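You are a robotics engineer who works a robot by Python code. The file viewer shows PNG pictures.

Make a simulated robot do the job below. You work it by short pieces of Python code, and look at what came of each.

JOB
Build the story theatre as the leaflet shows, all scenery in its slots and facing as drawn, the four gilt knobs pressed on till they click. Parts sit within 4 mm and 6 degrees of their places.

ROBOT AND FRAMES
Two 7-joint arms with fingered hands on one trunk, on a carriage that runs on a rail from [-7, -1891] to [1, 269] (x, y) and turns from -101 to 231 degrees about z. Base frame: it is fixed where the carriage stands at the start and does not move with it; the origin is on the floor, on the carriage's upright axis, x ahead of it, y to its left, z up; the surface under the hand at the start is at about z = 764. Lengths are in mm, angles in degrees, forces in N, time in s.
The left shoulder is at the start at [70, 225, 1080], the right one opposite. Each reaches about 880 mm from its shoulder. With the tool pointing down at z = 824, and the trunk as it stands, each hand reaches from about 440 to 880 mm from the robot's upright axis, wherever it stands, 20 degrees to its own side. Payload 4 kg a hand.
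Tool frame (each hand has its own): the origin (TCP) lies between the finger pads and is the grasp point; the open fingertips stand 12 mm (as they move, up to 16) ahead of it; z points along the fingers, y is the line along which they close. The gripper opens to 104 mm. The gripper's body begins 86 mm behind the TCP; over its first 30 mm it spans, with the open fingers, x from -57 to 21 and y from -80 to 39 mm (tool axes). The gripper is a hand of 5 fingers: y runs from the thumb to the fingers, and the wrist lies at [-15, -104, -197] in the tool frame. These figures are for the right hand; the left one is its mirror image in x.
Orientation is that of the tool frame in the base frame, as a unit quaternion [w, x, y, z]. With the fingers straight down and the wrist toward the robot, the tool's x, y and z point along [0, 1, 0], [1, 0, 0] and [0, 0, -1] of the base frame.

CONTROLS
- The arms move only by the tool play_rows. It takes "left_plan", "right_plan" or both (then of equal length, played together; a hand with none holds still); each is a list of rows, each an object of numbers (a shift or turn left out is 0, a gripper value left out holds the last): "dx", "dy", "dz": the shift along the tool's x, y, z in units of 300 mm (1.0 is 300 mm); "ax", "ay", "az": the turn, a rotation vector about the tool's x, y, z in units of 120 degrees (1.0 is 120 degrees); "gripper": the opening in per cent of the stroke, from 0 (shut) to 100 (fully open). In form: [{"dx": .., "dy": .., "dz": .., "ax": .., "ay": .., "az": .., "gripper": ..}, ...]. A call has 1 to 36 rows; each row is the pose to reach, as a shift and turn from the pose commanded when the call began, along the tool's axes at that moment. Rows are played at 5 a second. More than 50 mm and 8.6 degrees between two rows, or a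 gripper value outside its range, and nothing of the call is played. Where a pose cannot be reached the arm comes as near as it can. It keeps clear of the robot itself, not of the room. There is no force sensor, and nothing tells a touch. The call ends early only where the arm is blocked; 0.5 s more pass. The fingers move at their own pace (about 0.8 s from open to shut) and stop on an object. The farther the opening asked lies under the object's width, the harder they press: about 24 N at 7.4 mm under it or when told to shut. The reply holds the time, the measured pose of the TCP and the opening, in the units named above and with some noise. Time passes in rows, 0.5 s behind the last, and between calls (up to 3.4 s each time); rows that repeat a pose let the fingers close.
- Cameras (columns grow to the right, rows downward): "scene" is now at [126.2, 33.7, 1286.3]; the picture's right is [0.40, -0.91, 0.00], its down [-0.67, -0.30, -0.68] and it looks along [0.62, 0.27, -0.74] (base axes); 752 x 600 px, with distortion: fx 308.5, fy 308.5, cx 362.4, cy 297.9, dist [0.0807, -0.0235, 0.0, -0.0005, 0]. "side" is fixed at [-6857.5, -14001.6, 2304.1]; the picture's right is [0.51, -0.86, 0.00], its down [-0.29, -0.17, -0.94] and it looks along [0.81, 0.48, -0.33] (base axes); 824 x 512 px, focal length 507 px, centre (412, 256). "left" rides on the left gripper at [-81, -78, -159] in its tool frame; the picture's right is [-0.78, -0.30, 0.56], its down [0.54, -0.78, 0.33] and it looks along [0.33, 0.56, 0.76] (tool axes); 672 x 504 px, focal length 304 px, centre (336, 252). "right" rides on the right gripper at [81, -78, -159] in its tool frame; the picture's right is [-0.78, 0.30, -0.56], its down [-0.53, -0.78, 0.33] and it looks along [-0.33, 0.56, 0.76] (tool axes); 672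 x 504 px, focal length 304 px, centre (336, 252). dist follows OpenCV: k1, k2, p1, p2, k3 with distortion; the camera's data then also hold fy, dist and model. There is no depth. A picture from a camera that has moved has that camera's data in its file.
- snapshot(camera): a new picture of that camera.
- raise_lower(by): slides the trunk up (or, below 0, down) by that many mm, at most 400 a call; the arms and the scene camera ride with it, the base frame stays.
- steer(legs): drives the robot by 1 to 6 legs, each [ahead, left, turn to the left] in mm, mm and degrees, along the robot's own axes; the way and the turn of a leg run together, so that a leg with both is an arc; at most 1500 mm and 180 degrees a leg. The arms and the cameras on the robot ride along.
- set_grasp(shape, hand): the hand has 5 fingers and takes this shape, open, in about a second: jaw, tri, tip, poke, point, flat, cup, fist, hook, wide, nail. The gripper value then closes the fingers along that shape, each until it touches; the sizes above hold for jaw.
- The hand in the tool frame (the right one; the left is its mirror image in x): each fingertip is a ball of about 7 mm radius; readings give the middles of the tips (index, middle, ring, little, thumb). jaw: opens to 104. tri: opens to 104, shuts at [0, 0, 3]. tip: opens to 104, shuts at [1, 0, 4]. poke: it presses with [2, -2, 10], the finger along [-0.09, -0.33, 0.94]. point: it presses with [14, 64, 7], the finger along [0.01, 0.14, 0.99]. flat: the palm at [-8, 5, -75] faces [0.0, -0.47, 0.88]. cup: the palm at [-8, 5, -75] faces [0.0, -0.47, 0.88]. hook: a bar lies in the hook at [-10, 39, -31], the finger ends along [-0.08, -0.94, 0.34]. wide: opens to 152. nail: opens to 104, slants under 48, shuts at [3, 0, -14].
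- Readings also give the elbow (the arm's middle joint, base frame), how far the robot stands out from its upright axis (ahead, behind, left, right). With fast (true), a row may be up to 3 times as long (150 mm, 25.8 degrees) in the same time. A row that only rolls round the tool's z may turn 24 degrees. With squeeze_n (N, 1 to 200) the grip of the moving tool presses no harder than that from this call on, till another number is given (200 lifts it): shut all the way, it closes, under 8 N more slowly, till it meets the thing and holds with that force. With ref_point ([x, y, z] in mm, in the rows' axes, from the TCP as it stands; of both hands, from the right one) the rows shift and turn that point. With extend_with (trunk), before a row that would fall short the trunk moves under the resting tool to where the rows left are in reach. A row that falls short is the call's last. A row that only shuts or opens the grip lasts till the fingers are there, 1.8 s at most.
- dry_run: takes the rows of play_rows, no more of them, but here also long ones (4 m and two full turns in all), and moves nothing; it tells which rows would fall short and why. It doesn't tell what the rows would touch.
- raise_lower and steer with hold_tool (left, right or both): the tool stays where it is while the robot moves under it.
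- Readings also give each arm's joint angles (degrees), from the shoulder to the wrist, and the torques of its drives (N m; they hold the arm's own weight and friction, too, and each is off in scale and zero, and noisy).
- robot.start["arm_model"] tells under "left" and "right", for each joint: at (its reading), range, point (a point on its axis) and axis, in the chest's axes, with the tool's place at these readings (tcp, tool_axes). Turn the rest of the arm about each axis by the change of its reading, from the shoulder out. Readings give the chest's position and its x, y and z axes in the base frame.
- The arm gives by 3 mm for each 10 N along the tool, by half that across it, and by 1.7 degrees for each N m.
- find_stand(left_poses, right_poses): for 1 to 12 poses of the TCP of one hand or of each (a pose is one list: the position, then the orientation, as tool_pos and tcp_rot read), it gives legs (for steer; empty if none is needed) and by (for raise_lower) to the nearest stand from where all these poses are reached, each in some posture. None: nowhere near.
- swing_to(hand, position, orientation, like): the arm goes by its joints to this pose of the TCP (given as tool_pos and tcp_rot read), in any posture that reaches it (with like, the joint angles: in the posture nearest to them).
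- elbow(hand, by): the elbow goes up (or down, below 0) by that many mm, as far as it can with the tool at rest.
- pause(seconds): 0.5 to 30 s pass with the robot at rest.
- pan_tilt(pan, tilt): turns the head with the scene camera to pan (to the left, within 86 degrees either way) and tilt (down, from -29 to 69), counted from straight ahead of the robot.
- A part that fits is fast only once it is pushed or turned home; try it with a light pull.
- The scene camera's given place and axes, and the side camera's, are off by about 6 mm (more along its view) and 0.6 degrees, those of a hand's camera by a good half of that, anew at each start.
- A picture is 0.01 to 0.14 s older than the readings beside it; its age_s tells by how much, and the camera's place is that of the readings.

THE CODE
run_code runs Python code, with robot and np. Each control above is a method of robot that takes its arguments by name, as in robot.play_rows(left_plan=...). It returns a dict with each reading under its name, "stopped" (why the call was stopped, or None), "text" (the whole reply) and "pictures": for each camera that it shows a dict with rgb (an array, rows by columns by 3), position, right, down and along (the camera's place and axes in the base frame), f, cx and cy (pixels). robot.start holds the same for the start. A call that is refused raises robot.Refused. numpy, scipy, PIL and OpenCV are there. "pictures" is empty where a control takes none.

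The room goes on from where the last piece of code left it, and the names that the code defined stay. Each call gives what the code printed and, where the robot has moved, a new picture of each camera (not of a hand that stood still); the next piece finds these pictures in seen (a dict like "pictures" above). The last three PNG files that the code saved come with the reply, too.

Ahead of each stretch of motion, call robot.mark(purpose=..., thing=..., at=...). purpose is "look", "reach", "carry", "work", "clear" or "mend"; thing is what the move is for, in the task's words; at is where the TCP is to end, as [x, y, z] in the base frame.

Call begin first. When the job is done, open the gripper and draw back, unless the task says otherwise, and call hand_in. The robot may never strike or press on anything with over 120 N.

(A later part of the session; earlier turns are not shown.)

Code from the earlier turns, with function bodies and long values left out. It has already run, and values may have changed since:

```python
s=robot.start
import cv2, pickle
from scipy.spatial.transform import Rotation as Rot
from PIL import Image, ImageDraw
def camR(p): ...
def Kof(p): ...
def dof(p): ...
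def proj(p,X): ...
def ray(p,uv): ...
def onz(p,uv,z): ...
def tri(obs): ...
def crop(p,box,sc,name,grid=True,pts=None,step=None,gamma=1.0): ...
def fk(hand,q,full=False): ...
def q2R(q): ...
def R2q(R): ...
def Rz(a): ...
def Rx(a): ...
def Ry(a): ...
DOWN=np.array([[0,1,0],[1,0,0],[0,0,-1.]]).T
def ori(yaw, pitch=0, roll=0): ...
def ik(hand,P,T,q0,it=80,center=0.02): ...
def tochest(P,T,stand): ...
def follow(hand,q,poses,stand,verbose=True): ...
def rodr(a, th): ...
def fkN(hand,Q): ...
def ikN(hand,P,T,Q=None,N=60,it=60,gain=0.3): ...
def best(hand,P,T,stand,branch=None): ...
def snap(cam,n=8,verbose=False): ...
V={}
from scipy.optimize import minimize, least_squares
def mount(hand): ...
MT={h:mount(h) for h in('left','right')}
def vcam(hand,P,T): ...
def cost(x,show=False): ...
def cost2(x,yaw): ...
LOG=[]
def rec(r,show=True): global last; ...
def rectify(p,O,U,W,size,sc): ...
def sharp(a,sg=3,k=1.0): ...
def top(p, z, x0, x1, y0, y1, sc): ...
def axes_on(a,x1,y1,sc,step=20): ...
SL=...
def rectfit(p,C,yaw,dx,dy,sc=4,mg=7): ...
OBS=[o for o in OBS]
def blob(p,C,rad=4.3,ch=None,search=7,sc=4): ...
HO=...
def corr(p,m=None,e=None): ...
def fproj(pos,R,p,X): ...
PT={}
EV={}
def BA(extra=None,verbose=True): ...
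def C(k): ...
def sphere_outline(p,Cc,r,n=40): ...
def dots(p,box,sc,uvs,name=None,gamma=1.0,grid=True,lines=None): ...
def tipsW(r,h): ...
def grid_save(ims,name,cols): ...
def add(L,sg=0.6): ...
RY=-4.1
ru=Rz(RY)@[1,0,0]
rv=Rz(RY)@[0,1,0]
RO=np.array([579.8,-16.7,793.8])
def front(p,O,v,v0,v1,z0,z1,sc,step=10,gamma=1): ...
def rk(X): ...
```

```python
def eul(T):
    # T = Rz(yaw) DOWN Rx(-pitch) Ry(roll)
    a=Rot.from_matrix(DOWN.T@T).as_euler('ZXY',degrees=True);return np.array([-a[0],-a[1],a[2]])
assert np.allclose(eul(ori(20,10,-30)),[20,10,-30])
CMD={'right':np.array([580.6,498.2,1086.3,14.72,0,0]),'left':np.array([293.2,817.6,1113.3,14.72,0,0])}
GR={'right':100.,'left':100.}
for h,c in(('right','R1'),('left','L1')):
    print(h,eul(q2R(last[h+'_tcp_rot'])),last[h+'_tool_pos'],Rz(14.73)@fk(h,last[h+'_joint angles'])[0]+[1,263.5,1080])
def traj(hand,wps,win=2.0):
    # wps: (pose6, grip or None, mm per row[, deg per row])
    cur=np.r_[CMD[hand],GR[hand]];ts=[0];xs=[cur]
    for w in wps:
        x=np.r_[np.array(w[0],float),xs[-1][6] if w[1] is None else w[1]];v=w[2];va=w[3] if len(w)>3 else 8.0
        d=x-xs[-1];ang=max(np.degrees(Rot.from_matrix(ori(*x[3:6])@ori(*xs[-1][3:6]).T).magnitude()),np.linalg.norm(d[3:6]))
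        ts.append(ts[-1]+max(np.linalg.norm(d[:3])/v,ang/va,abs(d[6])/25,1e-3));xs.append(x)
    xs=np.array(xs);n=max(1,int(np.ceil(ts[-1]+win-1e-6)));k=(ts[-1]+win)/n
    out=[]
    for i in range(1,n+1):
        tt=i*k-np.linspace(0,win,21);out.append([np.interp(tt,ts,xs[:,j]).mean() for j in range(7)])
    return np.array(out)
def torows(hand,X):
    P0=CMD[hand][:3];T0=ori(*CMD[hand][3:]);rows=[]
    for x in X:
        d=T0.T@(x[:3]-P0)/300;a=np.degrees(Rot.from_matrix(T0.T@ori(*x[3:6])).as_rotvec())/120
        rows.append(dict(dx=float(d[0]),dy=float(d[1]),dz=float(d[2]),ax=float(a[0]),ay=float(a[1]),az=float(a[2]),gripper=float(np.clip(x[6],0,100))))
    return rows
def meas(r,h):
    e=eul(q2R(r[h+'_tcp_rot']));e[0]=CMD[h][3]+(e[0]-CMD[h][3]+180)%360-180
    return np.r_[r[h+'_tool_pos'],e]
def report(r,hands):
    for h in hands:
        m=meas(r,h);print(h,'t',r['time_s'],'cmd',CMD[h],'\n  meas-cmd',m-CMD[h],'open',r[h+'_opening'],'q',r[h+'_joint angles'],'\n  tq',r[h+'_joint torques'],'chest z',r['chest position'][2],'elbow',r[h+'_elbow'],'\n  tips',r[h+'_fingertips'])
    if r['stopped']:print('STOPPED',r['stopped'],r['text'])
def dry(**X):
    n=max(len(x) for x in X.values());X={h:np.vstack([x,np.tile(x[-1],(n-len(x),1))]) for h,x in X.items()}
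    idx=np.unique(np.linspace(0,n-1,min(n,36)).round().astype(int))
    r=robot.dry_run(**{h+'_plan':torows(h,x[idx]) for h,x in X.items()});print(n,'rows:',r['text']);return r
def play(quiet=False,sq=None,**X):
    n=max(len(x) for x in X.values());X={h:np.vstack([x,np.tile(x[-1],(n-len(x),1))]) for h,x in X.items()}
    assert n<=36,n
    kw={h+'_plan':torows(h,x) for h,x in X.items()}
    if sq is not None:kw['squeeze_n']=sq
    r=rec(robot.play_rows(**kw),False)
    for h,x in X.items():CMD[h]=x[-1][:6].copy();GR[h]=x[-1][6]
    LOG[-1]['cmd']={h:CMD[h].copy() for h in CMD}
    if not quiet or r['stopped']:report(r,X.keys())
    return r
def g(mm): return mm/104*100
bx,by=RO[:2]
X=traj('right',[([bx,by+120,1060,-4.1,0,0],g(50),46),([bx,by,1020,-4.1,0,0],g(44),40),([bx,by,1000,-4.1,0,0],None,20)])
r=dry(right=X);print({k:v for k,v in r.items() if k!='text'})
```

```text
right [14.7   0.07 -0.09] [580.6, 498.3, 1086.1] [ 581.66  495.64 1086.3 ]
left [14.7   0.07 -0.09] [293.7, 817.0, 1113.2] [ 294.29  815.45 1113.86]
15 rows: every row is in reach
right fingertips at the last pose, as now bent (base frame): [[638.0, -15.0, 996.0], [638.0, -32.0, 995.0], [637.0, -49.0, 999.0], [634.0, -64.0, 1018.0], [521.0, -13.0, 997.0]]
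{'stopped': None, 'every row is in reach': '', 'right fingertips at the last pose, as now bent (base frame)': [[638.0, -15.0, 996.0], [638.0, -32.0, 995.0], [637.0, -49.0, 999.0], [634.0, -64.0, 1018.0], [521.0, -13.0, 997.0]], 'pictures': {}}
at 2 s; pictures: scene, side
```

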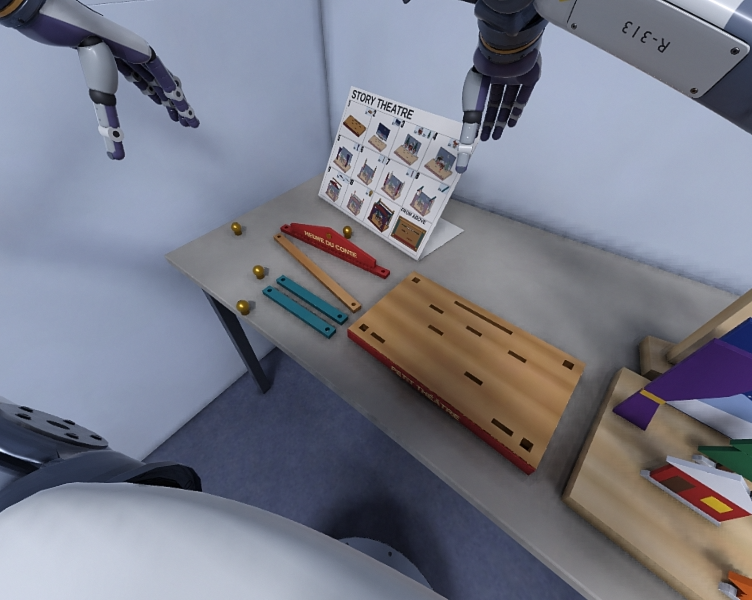

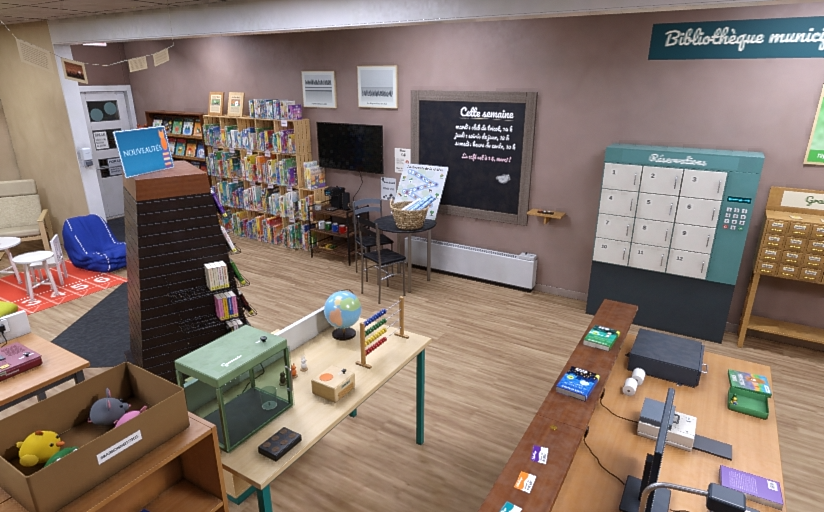

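```python
robot.mark(purpose='reach',thing='backdrop',at=[float(bx),float(by),962])
r=rec(robot.pan_tilt(pan=-12,tilt=48),False)
V['S2']=snap('scene')
r=rec(robot.set_grasp(shape='tri',hand='right'),False);print(r['right_fingertips'],r['right_opening'],r['right_tool_pos'])
X=traj('right',[([bx,by+120,1062,-4.1,0,0],g(60),46),([bx,by,1022,-4.1,0,0],g(44),40),([bx,by,1002,-4.1,0,0],None,20)])
r=play(right=X)
V['R2']=snap('right');V['S3']=snap('scene')
```

```text
[[8.0, 57.2, 3.3], [-9.0, 59.0, 3.6], [-25.2, -8.4, -51.7], [-37.0, -9.7, -55.9], [0.2, -58.8, 0.8]] 102.1 [580.7, 498.1, 1087.0]
right t 8.3 cmd [ 579.8  -16.7 1002.    -4.1    0.     0. ] 
  meas-cmd [ 2.2   1.1  -1.9  -0.03  0.25 -0.07] open 43.9 q [97.8, 83.3, -76.4, 116.9, -108.6, 85.4, -129.2] 
  tq [7.51, -1.35, 6.58, -0.33, -0.77, -0.48, 0.06] chest z 1080.2 elbow [266.7, -243.5, 1092.8] 
  tips [[8.1, 29.5, 4.7], [-8.9, 28.7, 4.5], [-25.1, -7.7, -55.2], [-36.5, -8.0, -60.8], [-0.3, -29.4, 3.0]]
at 8 s; pictures: scene, right, side
```

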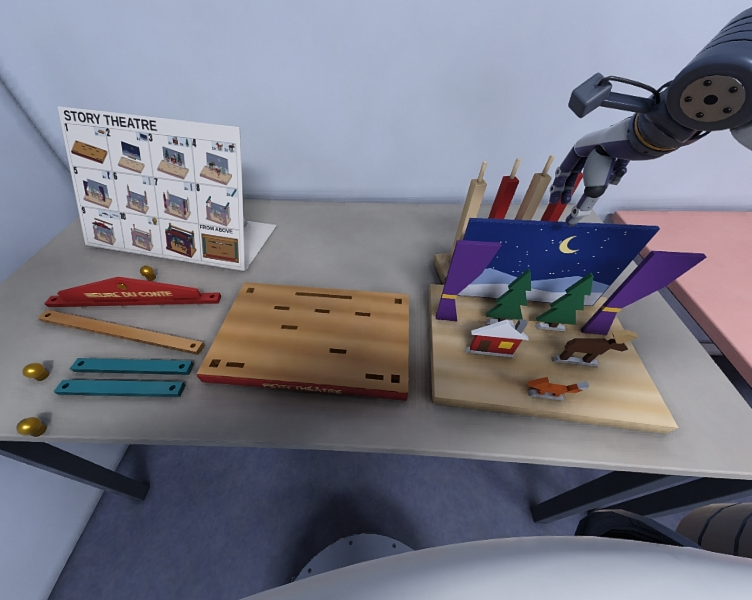

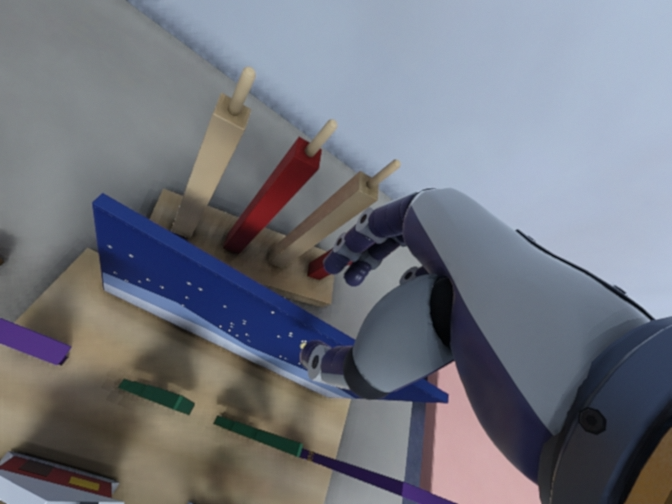

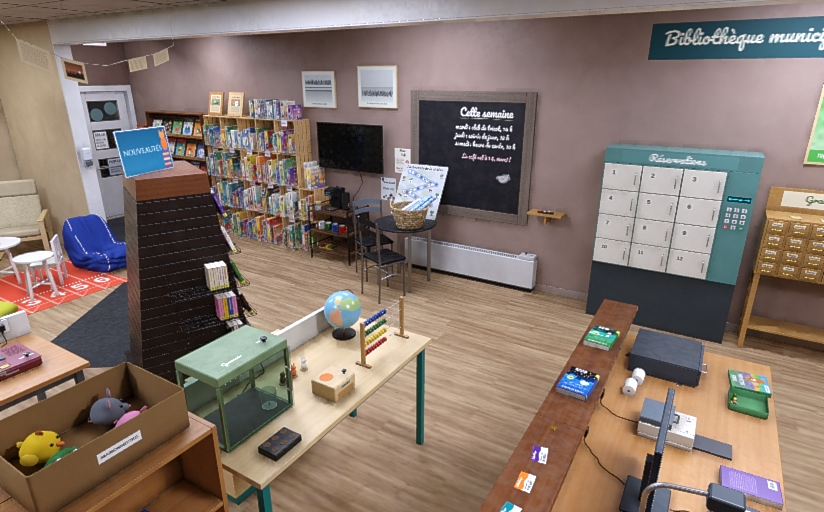

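```python
def stage_obs(k,names=None,verbose=True):
    p=C(k);out=[]
    for n,(a,b,dx,dy) in SL.items():
        if names is not None and n not in names:continue
        r_=rectfit(p,PT['st_'+n],-3.33,dx,dy)
        if r_ is None:continue
        if verbose:print(k,n,(r_[0]-PT['st_'+n])[:2],round(r_[1],1),round(r_[2],1))
        out.append((k,'st_'+n,proj(p,r_[0])[0]))
    return out
add(stage_obs('S3'),0.2);add(stage_obs('S2',verbose=False),0.2)
for k in('S2','S3'):
    add([(k,n,proj(C(k),blob(C(k),PT[n]))[0]) for n in HO],0.3)
BA(verbose=False)
def showpts(k,names,name,half=14,sc=9,cols=6,gamma=.7):
    ims=[]
    for n in names:
        X=PT[n] if isinstance(n,str) else n[1];n=n if isinstance(n,str) else n[0]
        uv=proj(C(k),X)[0];u,v=int(round(uv[0])),int(round(uv[1]))
        im=crop(V[k],(u-half,v-half,u+half,v+half),sc,None,pts=[uv],gamma=gamma,step=5);ImageDraw.Draw(im).text((30,2*half*sc-14),f'{n} {uv[0]:.1f} {uv[1]:.1f}',fill=(255,255,255));ims.append(im)
    grid_save(ims,name,cols)
showpts('R2',['bTLb','bTRb','bTRf','bBLf','c1TRb','t1tipb','t1Lf','p1tip','p2tip','rkBL'],'a.png',cols=5,half=16)
showpts('S3',['bTLb','bTRb','bTRf','c1TLb','c1TRb','c1BLf','c1BRf','t1tipb','t1Lf','p1tip','p2tip','rkFL','lfTR','lfTL','lfBL','lfBR'],'b.png')
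crop(V['R2'],(190,50,430,310),5,'c.png',gamma=.8)
```

```text
S3 BL [-1.02 -1.92] 14.0 14.2
S3 BR [-1.04 -1.94] 13.7 14.6
S3 FL [-0.41 -1.98] 14.9 14.8
S3 FR [-0.52 -1.55] 14.7 14.7
S3 back [-0.47 -1.95] 8.6 120.6
S3 treeL [-0.6  -1.45] 8.6 30.9
S3 house [-0.54 -2.33] 8.5 30.4
S3 treeR [-0.42 -1.25] 8.5 30.5
S3 moose [-0.68 -1.51] 8.6 30.8
S3 fox [-0.65 -1.6 ] 8.8 30.0
S3 curtL [-0.35 -1.74] 8.7 31.0
S3 curtR [-0.41 -1.7 ] 9.0 30.5
at 8 s; pictures: a.png, b.png, c.png
```

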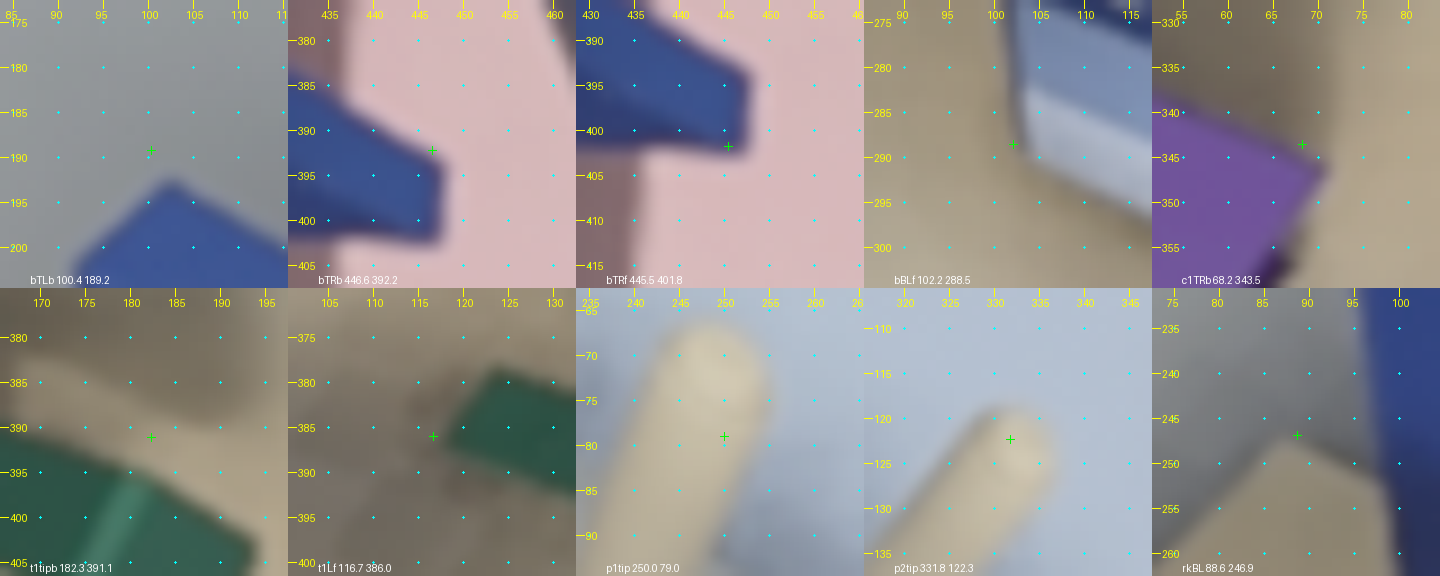

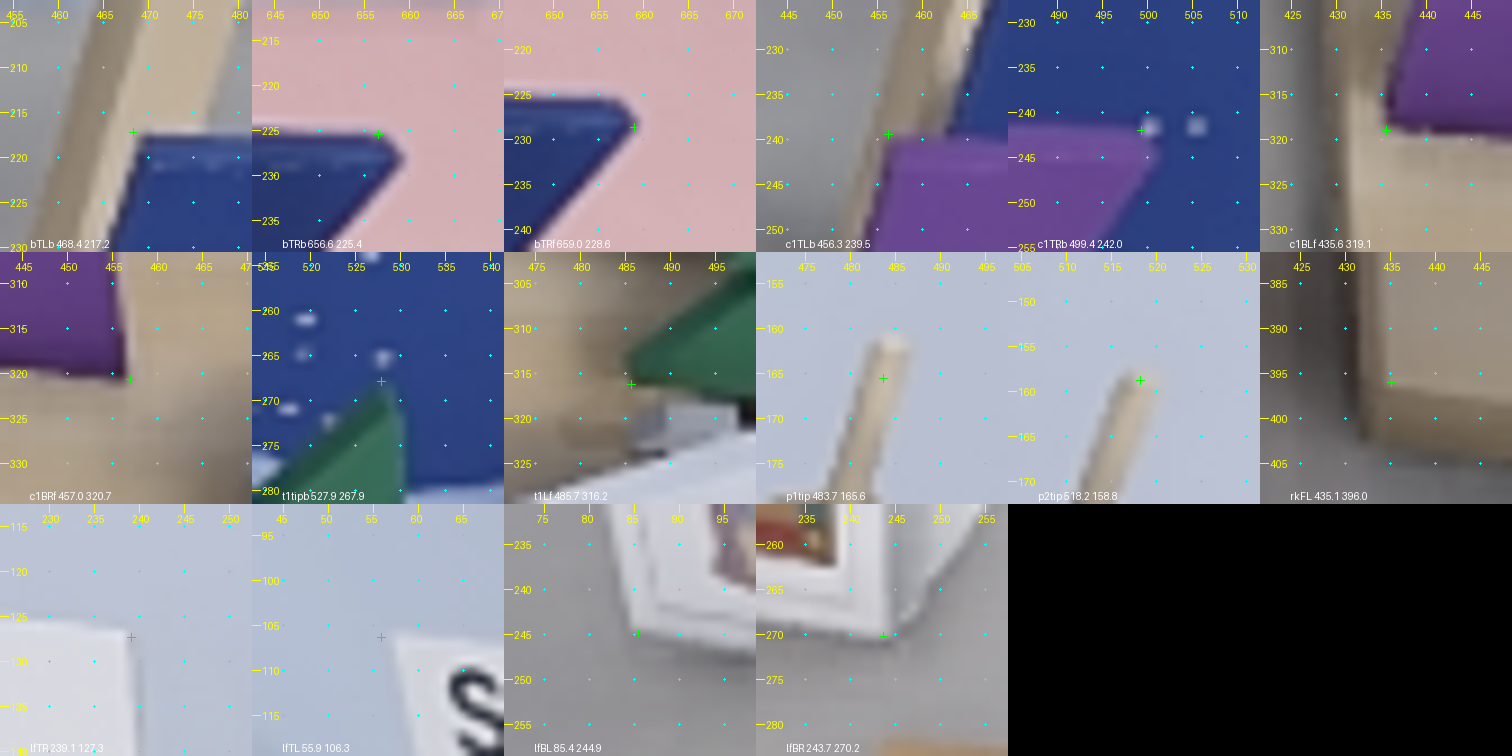

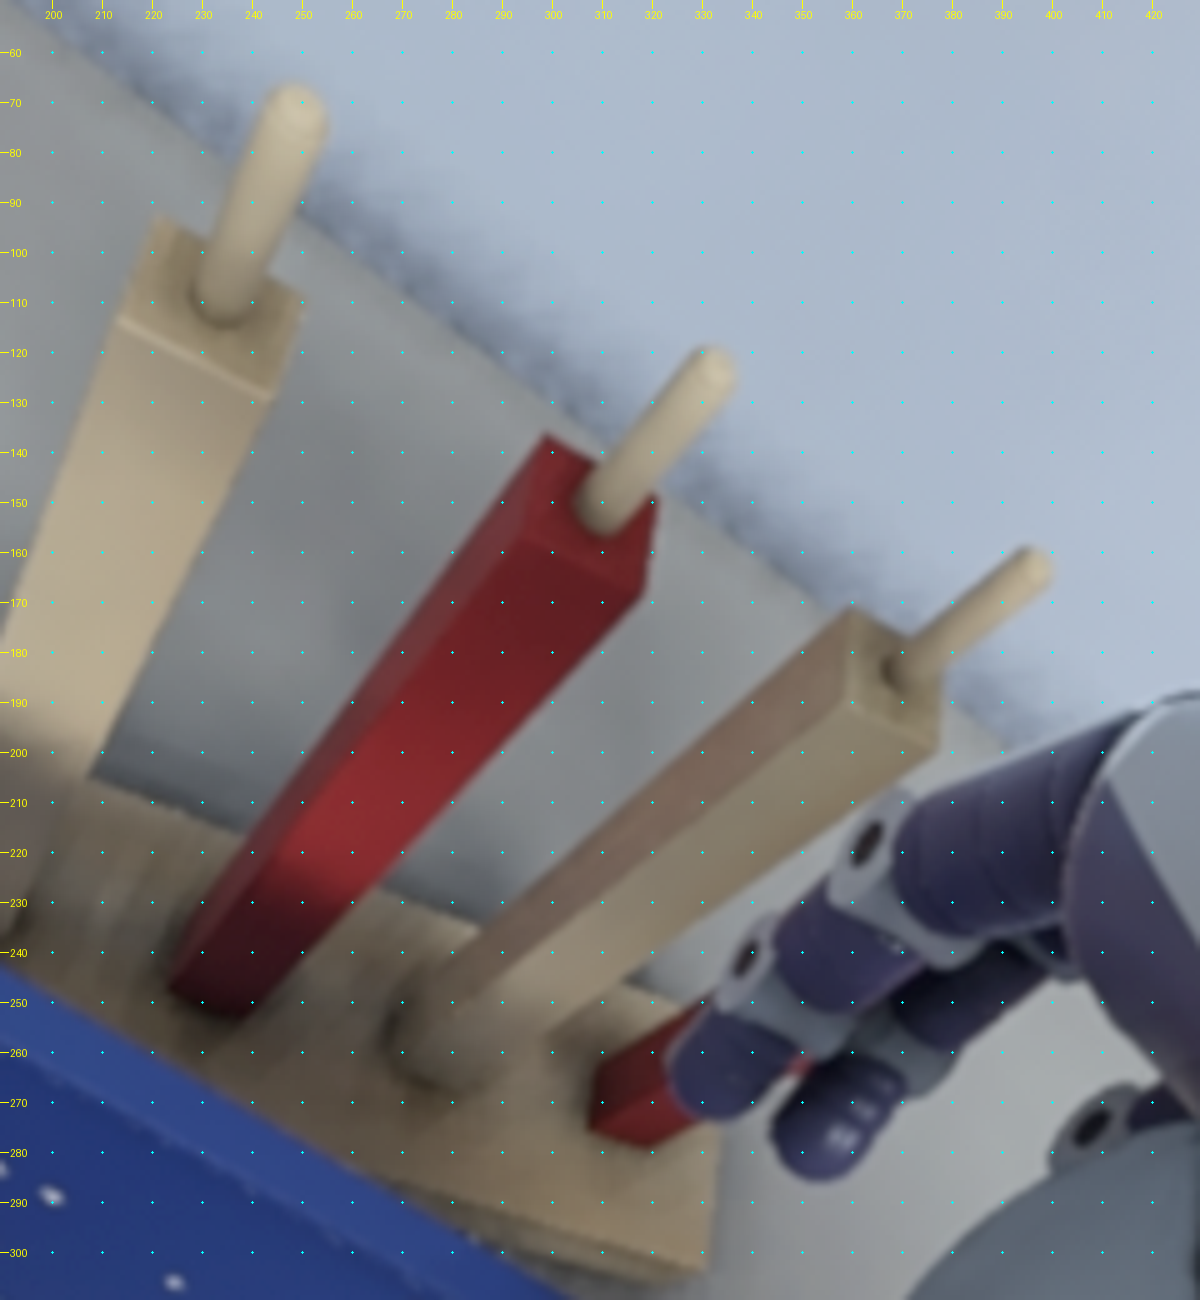

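```python
add([('R2','bTLb',(102.5,192.3)),('R2','bTRb',(448.3,393.5)),('R2','bTRf',(447.7,402.8)),('R2','bBLf',(103,290)),('R2','c1TRb',(71.3,346.2)),('R2','t1Lf',(117.3,386.8)),
 ('S3','bTLb',(469,217.4)),('S3','bTRb',(657.3,225.6)),('S3','bTRf',(659.5,228.3)),('S3','c1TLb',(456.3,239.6)),('S3','c1BLf',(435.5,319)),('S3','c1BRf',(456.8,320.8)),('S3','t1Lf',(485.3,315.8)),('S3','lfTR',(238.8,126.3)),('S3','lfBR',(243.7,270.5)),('S3','lfBL',(85.2,244.8)),('S3','lfTL',(57.3,106))])
OBS[:]=[o for o in OBS if o[1] not in('t1tipb','p1tip','p2tip')]
add([('R2','p1tip',(248.5,73)),('S3','p1tip',(484.4,162)),('R0','p1tip',(301.5,249.7)),('R2','p2tip',(331.5,124)),('S3','p2tip',(517.8,159.5)),('R0','p2tip',(355.3,274.3)),('S0','p2tip',(494.3,173))],0.8)
for n in ('t1tipb',):PT.pop(n)
BA()
for n in ('bTLb','bTRb','bTRf','bBLf','c1TLb','c1BLf','st_house','p1tip','p2tip','t1L'):print(n,PT[n])
# tool pose implied by the hand camera's reading
NOM={'right':np.array([81,-78,-159.]),'left':np.array([-81,-78,-159.])}
for k,h,rr in(('R0','right',s),('R1','right',LOG[0]),('R2','right',LOG[-1]),('L0','left',s),('L1','left',LOG[0])):
    T=q2R(rr[h+'_tcp_rot']);print(k,T.T@(V[k]['position']-rr[h+'_tool_pos']),np.degrees(Rot.from_matrix((T@MT[h][1]).T@camR(V[k])).as_rotvec()))
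crop(V['S3'],(540,100,660,240),8,'a.png',gamma=.7)
```

```text
scene [ 3.49  2.17  1.75 -0.35 -0.25  0.3 ] +- [1.   1.52 1.71 0.09 0.08 0.08]
left [-0.85  3.   -4.14 -0.19  0.3  -0.15] +- [1.41 1.36 1.83 0.11 0.11 0.1 ]
right [ 0.91  0.52  1.68  0.13 -0.16 -0.12] +- [1.49 1.36 1.87 0.13 0.13 0.1 ]
L0 20 rms 0.21 [-0.23 -0.04  0.1  -0.02  0.02 -0.01] []
L1 12 rms 0.25 [ 0.06  0.14 -0.06 -0.   -0.    0.02] []
R0 11 rms 0.21 [-0.24 -0.55  0.23 -0.08  0.03 -0.01] []
R1 12 rms 0.25 [ 0.08  0.02 -0.09  0.03 -0.01  0.04] []
R2 8 rms 0.21 [ 0.2   0.46 -0.14  0.05 -0.02 -0.01] []
S0 35 rms 0.16 [-0.1  -0.01  0.01 -0.    0.   -0.02] []
S1 29 rms 0.31 [ 0.14 -0.21 -0.09 -0.05 -0.01 -0.01] []
S2 20 rms 0.08 [ 0.04  0.1   0.01  0.03 -0.01  0.01] []
S3 33 rms 0.15 [ 0.05  0.07  0.04  0.03 -0.    0.02] []
sd of st_house [1.4  1.22 2.15]
bTLb [591.61 122.82 977.63]
bTRb [ 571.2  -156.78  978.15]
bTRf [ 563.82 -156.4   977.99]
bBLf [583.24 122.4  793.86]
c1TLb [522.75 154.58 983.99]
c1BLf [514.74 154.85 795.05]
st_house [524.18 383.18 798.12]
p1tip [ 681.07   94.01 1027.81]
p2tip [ 692.32   35.44 1027.3 ]
t1L [360.98 792.85 780.31]
R0 [  80.62  -77.12 -157.18] [ 0. -0. -0.]
R1 [  78.91  -78.49 -159.12] [-0.1  -0.08  0.04]
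R2 [  78.95  -79.13 -160.44] [-0.05 -0.12  0.1 ]
L0 [ -81.4  -76.3 -159.8] [ 0. -0.  0.]
L1 [ -83.17  -76.25 -159.46] [-0.13 -0.04  0.05]
at 8 s; pictures: a.png
```

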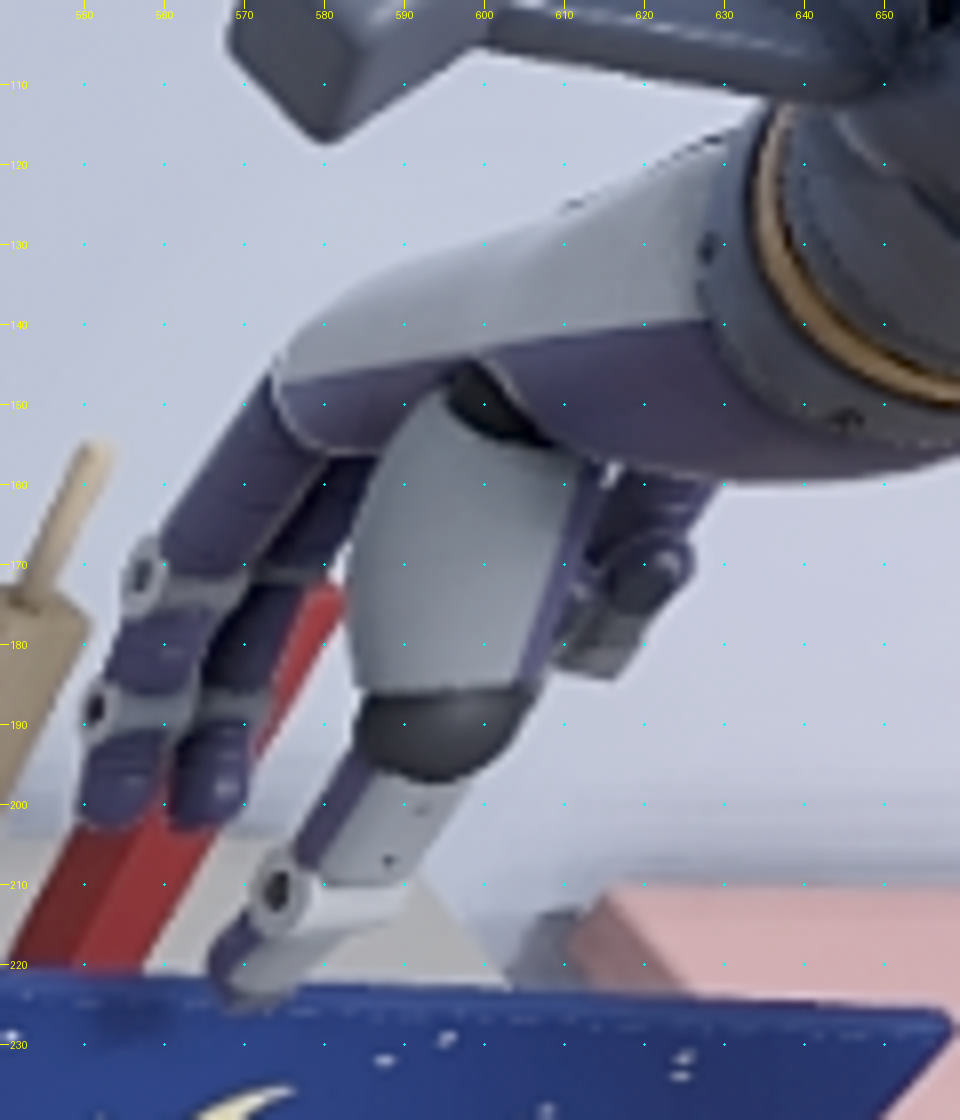

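```python
T=ori(*CMD['right'][3:]);P=CMD['right'][:3]+[1.5,0,-1.1]
for n,a,b in[('PIP',(363,218),(557.3,171.3)),('DIP',(338.7,241.3),(551.5,188)),('midtip',(354,276),(565.5,198))]:
    X_,e=tri([(C('R2'),a),(C('S3'),b)]);print(n,T.T@(X_-P),e)
def hold(X,n): return np.vstack([X,np.tile(X[-1],(n,1))])
def shut(X,to=0):
    x=X[-1].copy();x[6]=to;return np.vstack([X,x])
X=traj('right',[([576.8,-16.7,951,-4.15,0,0],g(30),20)])
r=play(right=shut(X))
V['R3']=snap('right');V['S4']=snap('scene')
```

```text
PIP [ 19.25  40.59 -39.16] [array([0.2, 0.3]), array([-0.2, -0. ])]
DIP [ 17.77  35.81 -14.29] [array([0.1, 0.1]), array([-0.1, -0. ])]
midtip [-7.12 28.76 -1.82] [array([-0.2, -0.2]), array([ 0.1, -0. ])]
right t 11.6 cmd [576.8  -16.7  951.    -4.15   0.     0.  ] 
  meas-cmd [-0.4  -1.6  -0.4   0.02  0.25 -0.07] open 0.0 q [92.1, 86.3, -79.5, 120.3, -113.2, 78.2, -126.1] 
  tq [7.62, -0.26, 6.81, 0.2, -0.38, -0.48, 0.12] chest z 1080.2 elbow [250.8, -252.3, 1083.0] 
  tips [[8.9, 8.1, 4.0], [-5.9, 7.3, 3.9], [-25.5, -6.7, -61.1], [-36.4, -7.9, -66.9], [1.4, -9.8, 2.5]]
at 12 s; pictures: scene, right, side
```

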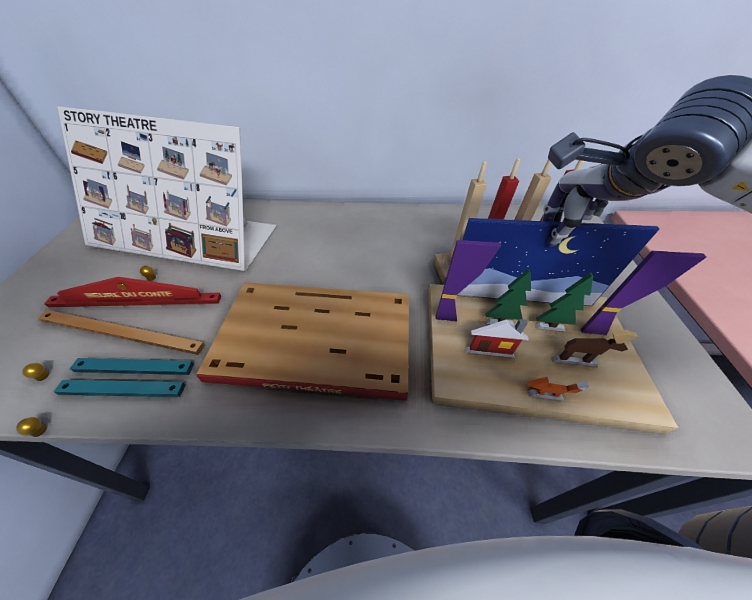

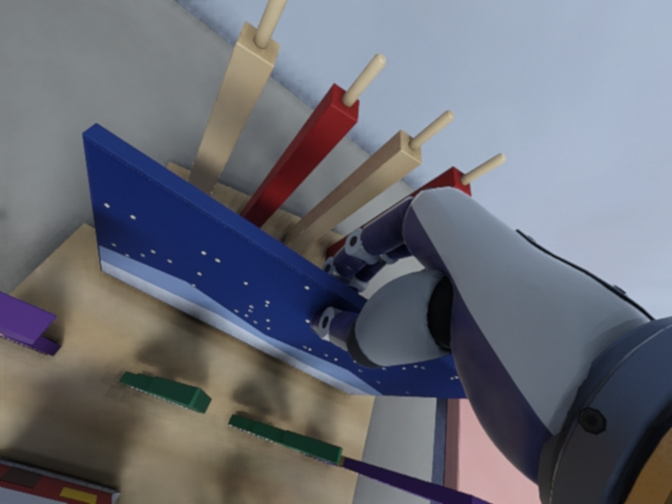

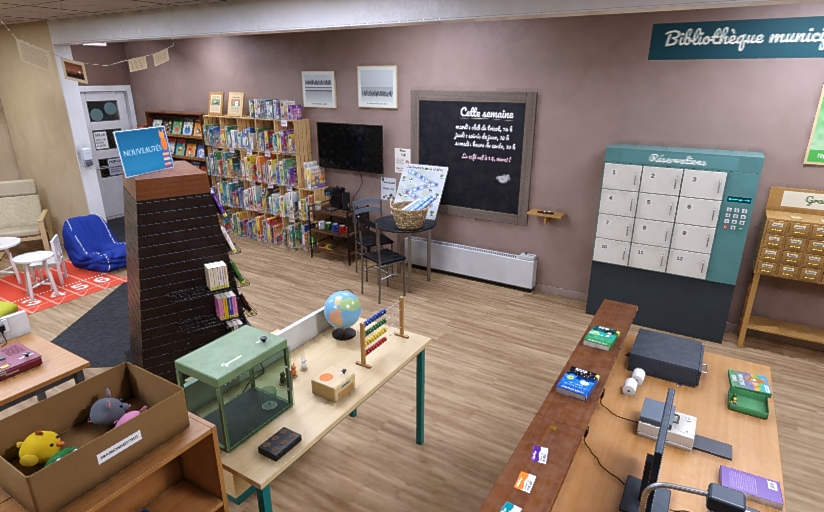

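```python
robot.mark(purpose='carry',thing='backdrop',at=[566,385,955])
X=traj('right',[([576.8,-16.7,996,-4.15,0,0],None,10)])
r=play(right=X)
V['R4']=snap('right');V['S5']=snap('scene')
grid_save([crop(V['R3'],(70,110,400,420),2.4,None,gamma=.8),crop(V['R4'],(70,110,400,420),2.4,None,gamma=.8)],'a.png',2)
crop(V['S5'],(440,170,700,340),5.5,'b.png',gamma=.8)
```

```text
right t 13.5 cmd [576.8  -16.7  996.    -4.15   0.     0.  ] 
  meas-cmd [ 0.2   0.9  -1.7   0.02  0.16  0.01] open 0.4 q [95.7, 84.0, -74.9, 118.0, -109.0, 84.9, -128.7] 
  tq [8.72, -0.88, 7.76, -0.23, -0.86, -0.69, 0.05] chest z 1080.2 elbow [262.8, -245.7, 1089.9] 
  tips [[8.6, 8.4, 3.8], [-8.9, 7.0, 3.4], [-24.7, -5.2, -65.0], [-36.4, -4.9, -70.1], [1.4, -9.8, 2.5]]
at 13 s; pictures: scene, right, side, a.png, b.png
```

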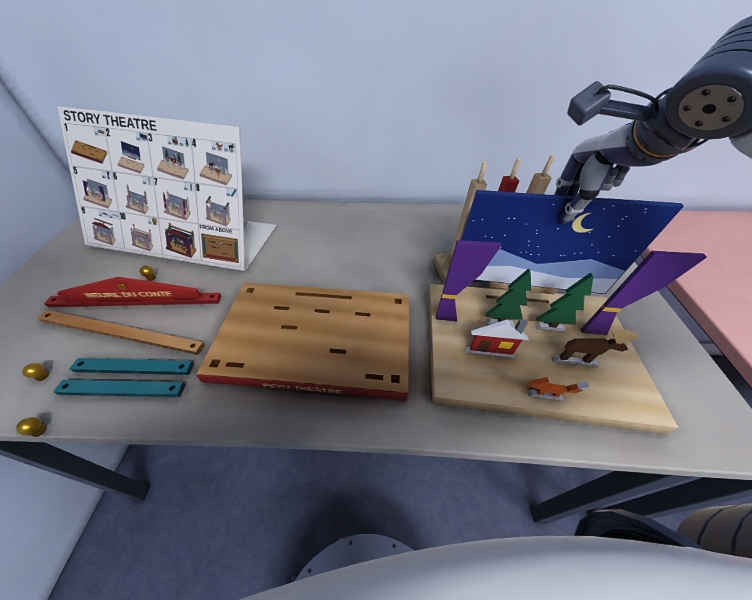

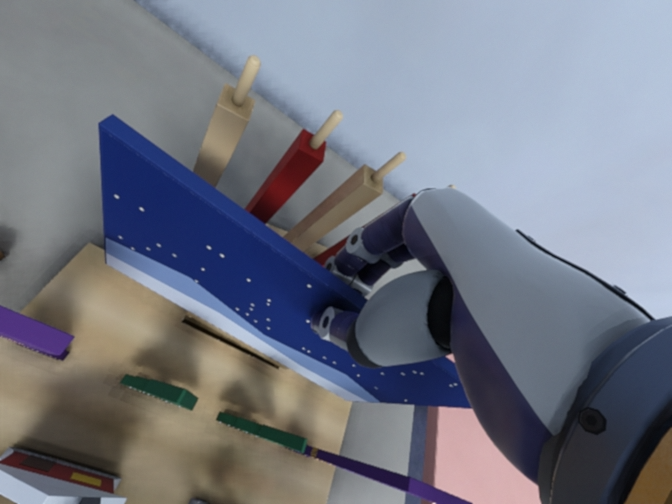

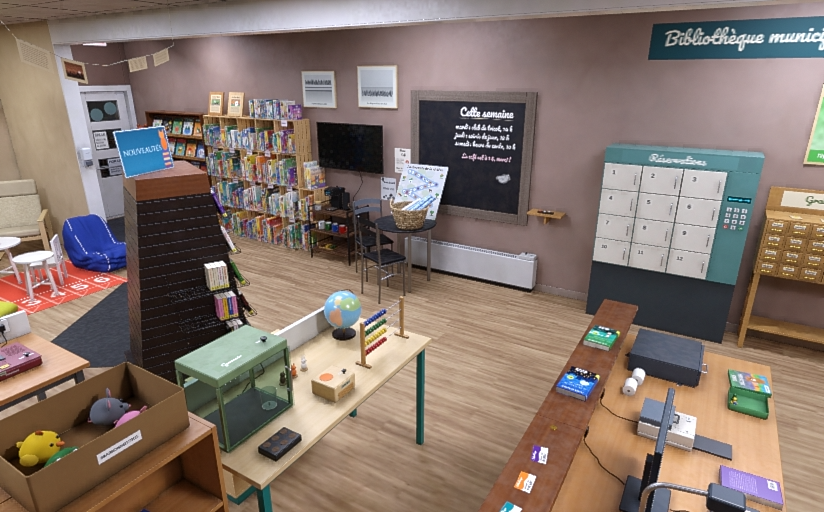

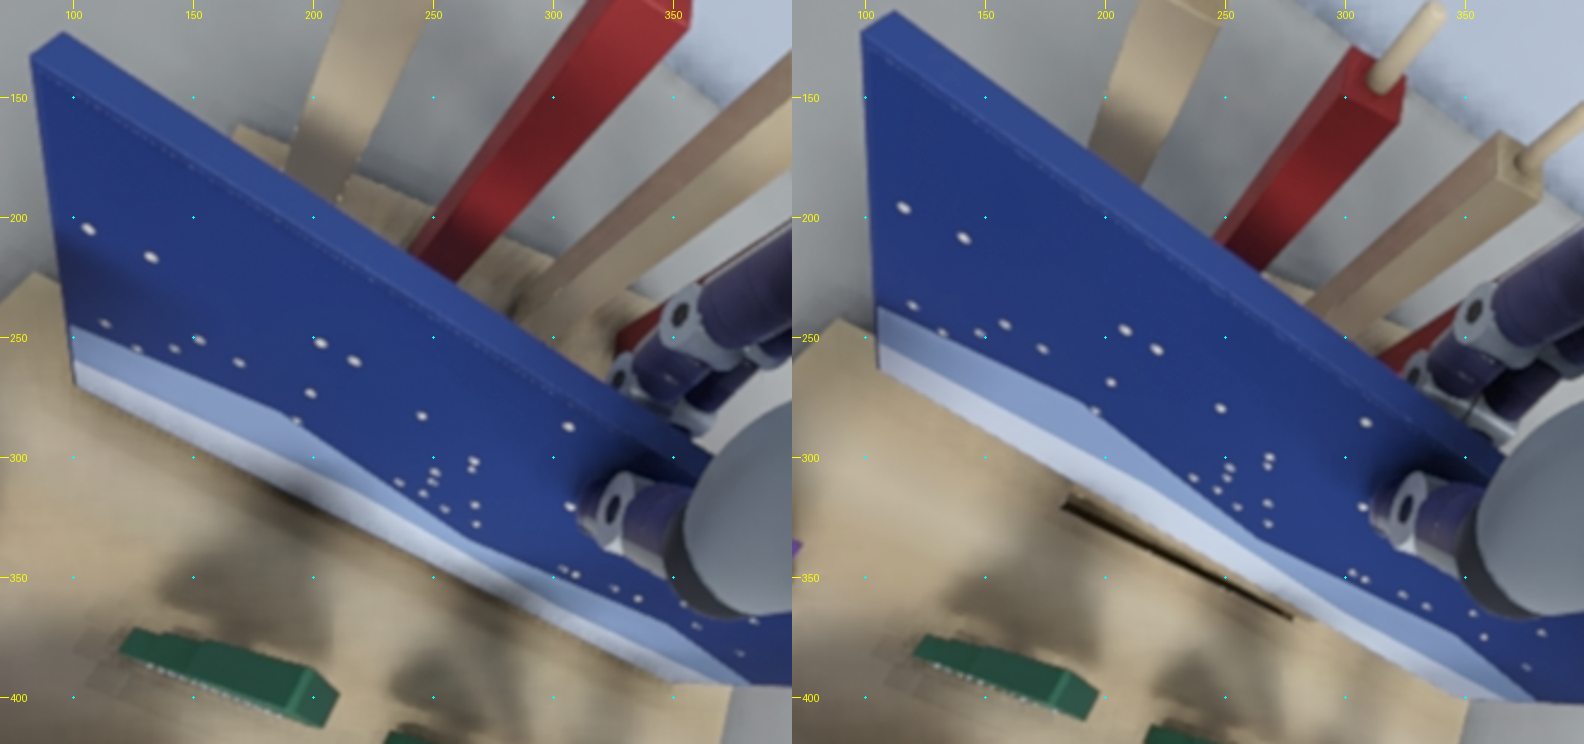

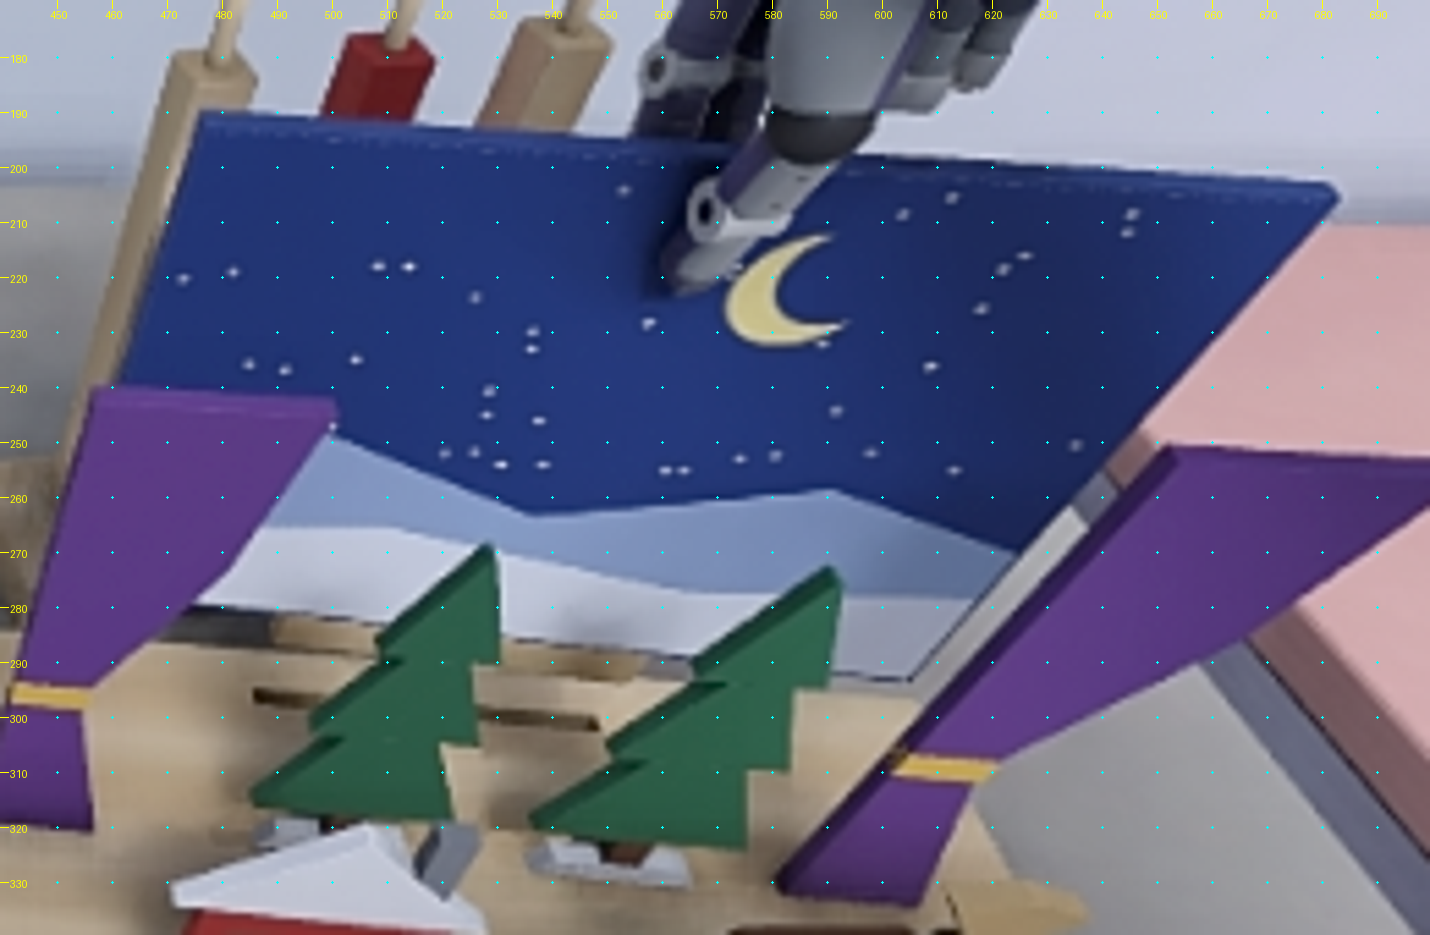

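```python
from scipy import ndimage as ndi
def pose(x): return np.array(x[:3],float),Rot.from_euler('ZYX',x[3:6],degrees=True).as_matrix()   # yaw, lean about y, lean about x
def xf(x,X): P,R=pose(x);return P+np.atleast_2d(np.array(X,float))@R.T
def unpose(P,R): return np.r_[P,Rot.from_matrix(R).as_euler('ZYX',degrees=True)]
def onplane(p,uv,x,u=0):
    P,R=pose(x);d=ray(p,uv);n=R[:,0];t=((P+n*u-p['position'])@n)/(d@n);return (p['position']+d*t[:,None]-P)@R
def findstars(p):
    a=p['rgb'].astype(np.float32);lin=(a[...,0]/255)**2.2;bg=cv2.medianBlur(p['rgb'],9).astype(np.float32)
    blue=(bg[...,2]>1.9*bg[...,0])&(bg[...,2]>60);d=(lin-(bg[...,0]/255)**2.2)
    m=(d>0.035)&ndi.binary_erosion(blue,iterations=3);lab,n=ndi.label(m);out=[]
    for i,sl in enumerate(ndi.find_objects(lab)):
        if max(sl[0].stop-sl[0].start,sl[1].stop-sl[1].start)>8:continue
        mm=ndi.binary_dilation(lab==i+1);w=np.maximum(d,0)*mm;cy,cx=ndi.center_of_mass(w);out.append((cx,cy))
    return np.array(out)
def edgepts(p,A,B,n=12,search=3.0,pol=None,minc=8):
    # pol: colour vector; positive gradient along the left normal of A->B in the picture
    t=(np.arange(n)+.5)/n;X=A+t[:,None]*(B-A);uv=proj(p,X);tg=proj(p,X+(B-A)*1e-3)-uv;tg/=np.linalg.norm(tg,axis=1,keepdims=True);nr=np.c_[tg[:,1],-tg[:,0]]
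    L=np.linalg.norm(uv[-1]-uv[0])/max(n-1,1) if n>1 else 3
    sv=np.arange(-search-1.5,search+1.51,.25);out=[];H,Wd=p['rgb'].shape[:2]
    if 'lin' not in V[p['key']]: V[p['key']]['lin']=p['rgb'].astype(np.float32)
    im=V[p['key']]['lin']
    for i in range(n):
        if not(2<uv[i,0]<Wd-3 and 2<uv[i,1]<H-3):continue
        pts=uv[i]+sv[:,None,None]*nr[i]+np.linspace(-L/2,L/2,5)[None,:,None]*tg[i]
        pr=cv2.remap(im,pts[...,0].astype(np.float32),pts[...,1].astype(np.float32),cv2.INTER_CUBIC).mean(1)
        gr=pr[4:]-pr[:-4];sx=sv[2:-2]
        gm=np.linalg.norm(gr,axis=1) if pol is None else np.maximum(gr@(np.array(pol)/np.linalg.norm(pol)),0)
        j=np.argmax(gm*(np.abs(sx)<=search)*(1-0.3*(sx/search)**2))
        if gm[j]<minc:continue
        w=np.maximum(gm-0.6*gm[j],0)*(np.abs(sx-sx[j])<=1.26);o=(w*sx).sum()/w.sum()
        out.append((t[i],uv[i]+o*nr[i],nr[i]))
    return out
def C(k):
    q=corr(V[k],e=EV.get(k));q['key']=k;return q
def fitpose(x0,segs={},pts={},prior=(20,20,20,10,10,10),xp=None,searches=(4,2.5,1.5),verbose=True,cams=None):
    x=np.array(x0,float);xp=x.copy() if xp is None else np.array(xp,float);cams=cams or {k:C(k) for k in list(segs)+list(pts)}
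    for se in searches:
        ms=[]
        for k,L in segs.items():
            for i,sg in enumerate(L):
                A,B=np.array(sg[0],float),np.array(sg[1],float);Aw,Bw=xf(x,[A,B]);n=int(np.clip(np.linalg.norm(np.diff(proj(cams[k],[Aw,Bw]),axis=0))/5,1,14))
                e=edgepts(cams[k],Aw,Bw,n,se,sg[2] if len(sg)>2 else None)
                if e:ms.append((k,i,np.array([A+a[0]*(B-A) for a in e]),np.array([a[1] for a in e]),np.array([a[2] for a in e])))
        def f(x,rep=False):
            o=[]
            for k,i,X,uv,nr in ms:
                d=((proj(cams[k],xf(x,X))-uv)*nr).sum(1);o.append(d/(0.25*np.sqrt(max(1,len(d)/3))))
                if rep:print(f'{k}:{i} n{len(d)} {d.mean():+.2f}±{d.std():.2f}',end='; ')
            for k,(X,uv,sg) in pts.items():
                d=proj(cams[k],xf(x,X))-uv;o.append(d.ravel()/sg)
                if rep:print(k,len(d),'pts rms',np.sqrt((d**2).mean()).round(2),end='; ')
            o.append((x-xp)/np.array(prior));return np.concatenate(o)
        r=least_squares(f,x,loss='soft_l1',f_scale=1.5);x=r.x
    if verbose:f(x,True);print('\n pose',x,'sd',np.sqrt(np.diag(np.linalg.inv(r.jac.T@r.jac))))
    return x
def wire(k,x,segs,box,sc,name=None,gamma=.8,extra=None,cam=None,grid=True):
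    p=cam or C(k);ls=[(proj(p,xf(x,np.linspace(sg[0],sg[1],8))),(0,255,0)) for sg in segs]
    for Xw in (extra or []):ls.append((proj(p,Xw),(255,60,60)))
    return dots(V[k],box,sc,[],name,gamma=gamma,lines=ls,grid=grid)
def prism(poly,t):
    o=[];n=len(poly)
    for i in range(n):
        a,b=poly[i],poly[(i+1)%n]
        o+=[((-t/2,*a),(-t/2,*b)),((t/2,*a),(t/2,*b)),((-t/2,*a),(t/2,*a))]
    return o
BW,BH,TH=140.2,183.7,7.4
xb0=np.array([577.6,-16.7,794.2,-4.15,0,0])
bs=lambda a,b,u: ((u,*a),(u,*b))
xb0=fitpose(xb0,{'R2':[bs((135,BH),(0,BH),TH/2),bs((BW,5),(BW,BH-5),-TH/2),bs((135,0),(-100,0),-TH/2)],'R0':[bs((135,BH),(70,BH),TH/2),bs((-20,BH),(-135,BH),TH/2),bs((135,0),(30,0),-TH/2)],'S3':[bs((135,BH),(-135,BH),TH/2),bs((-BW,100),(-BW,BH-5),-TH/2)],'S0':[bs((135,BH),(-135,BH),TH/2),bs((-BW,130),(-BW,BH-5),-TH/2),bs((BW,130),(BW,BH-5),-TH/2)]})
STAR={}
for k in('R2','S0','S3'):
    m=onplane(C(k),findstars(V[k]),xb0,-TH/2);STAR[k]=m[(np.abs(m[:,1])<138)&(m[:,2]>40)&(m[:,2]<178)];print(k,len(STAR[k]))
for a in STAR['R2']:
    d=np.linalg.norm(STAR['S0']-a,axis=1);print(a[1:],(STAR['S0'][d.argmin()]-a)[1:])
```

```text
R2:0 n14 -0.25±0.14; R2:1 n14 +0.25±0.56; R2:2 n14 -0.22±0.12; R0:0 n14 +0.14±0.05; R0:1 n14 +0.24±0.11; R0:2 n14 +0.45±0.08; S3:0 n14 +0.02±0.13; S3:1 n9 -0.24±0.10; S0:0 n14 +0.11±0.16; S0:1 n5 -0.14±0.06; S0:2 n4 +0.20±0.06; 
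 pose [576.85 -17.13 794.65  -4.16   0.17  -0.12] sd [0.14 0.21 0.2  0.05 0.05 0.1 ]
R2 25
S0 38
S3 35
[131.96 131.27] [-28.23 -27.02]
[118.18 135.29] [-14.45 -31.03]
[129.03  79.56] [-20.01   8.64]
[128.49  78.93] [-19.46   9.27]
[104.16 103.32] [-0.44  0.93]
[109.6   87.69] [-0.57  0.51]
[ 78.41 141.4 ] [0.08 1.1 ]
[ 92.85 102.67] [0.18 1.35]
[ 70.03 142.07] [-0.07  1.37]
[ 73.86 108.63] [-0.31  1.1 ]
[ 48.47 133.63] [0.07 1.11]
[ 23.88 170.99] [0.63 0.86]
[ 27.39 121.22] [-0.77 -2.21]
[31.14 98.11] [0.99 3.49]
[35.67 79.54] [ 0.07 -2.49]
[26.97 78.72] [0.38 0.38]
[ -2.52 148.75] [-0.81 -1.65]
[14.38 92.3 ] [-0.08  1.05]
[17.98 75.48] [ 0.02 -0.73]
[ -0.62 130.18] [0.31 0.51]
[ 6.68 76.82] [-0.18 -0.35]
[-14.68 152.61] [11.35 -5.52]
[ 5.34 75.75] [1.16 0.73]
[-27.58  79.23] [-1.44 -1.15]
[-33.53  80.06] [-0.7  -1.76]
at 13 s; pictures: none, as the robot has not moved
```

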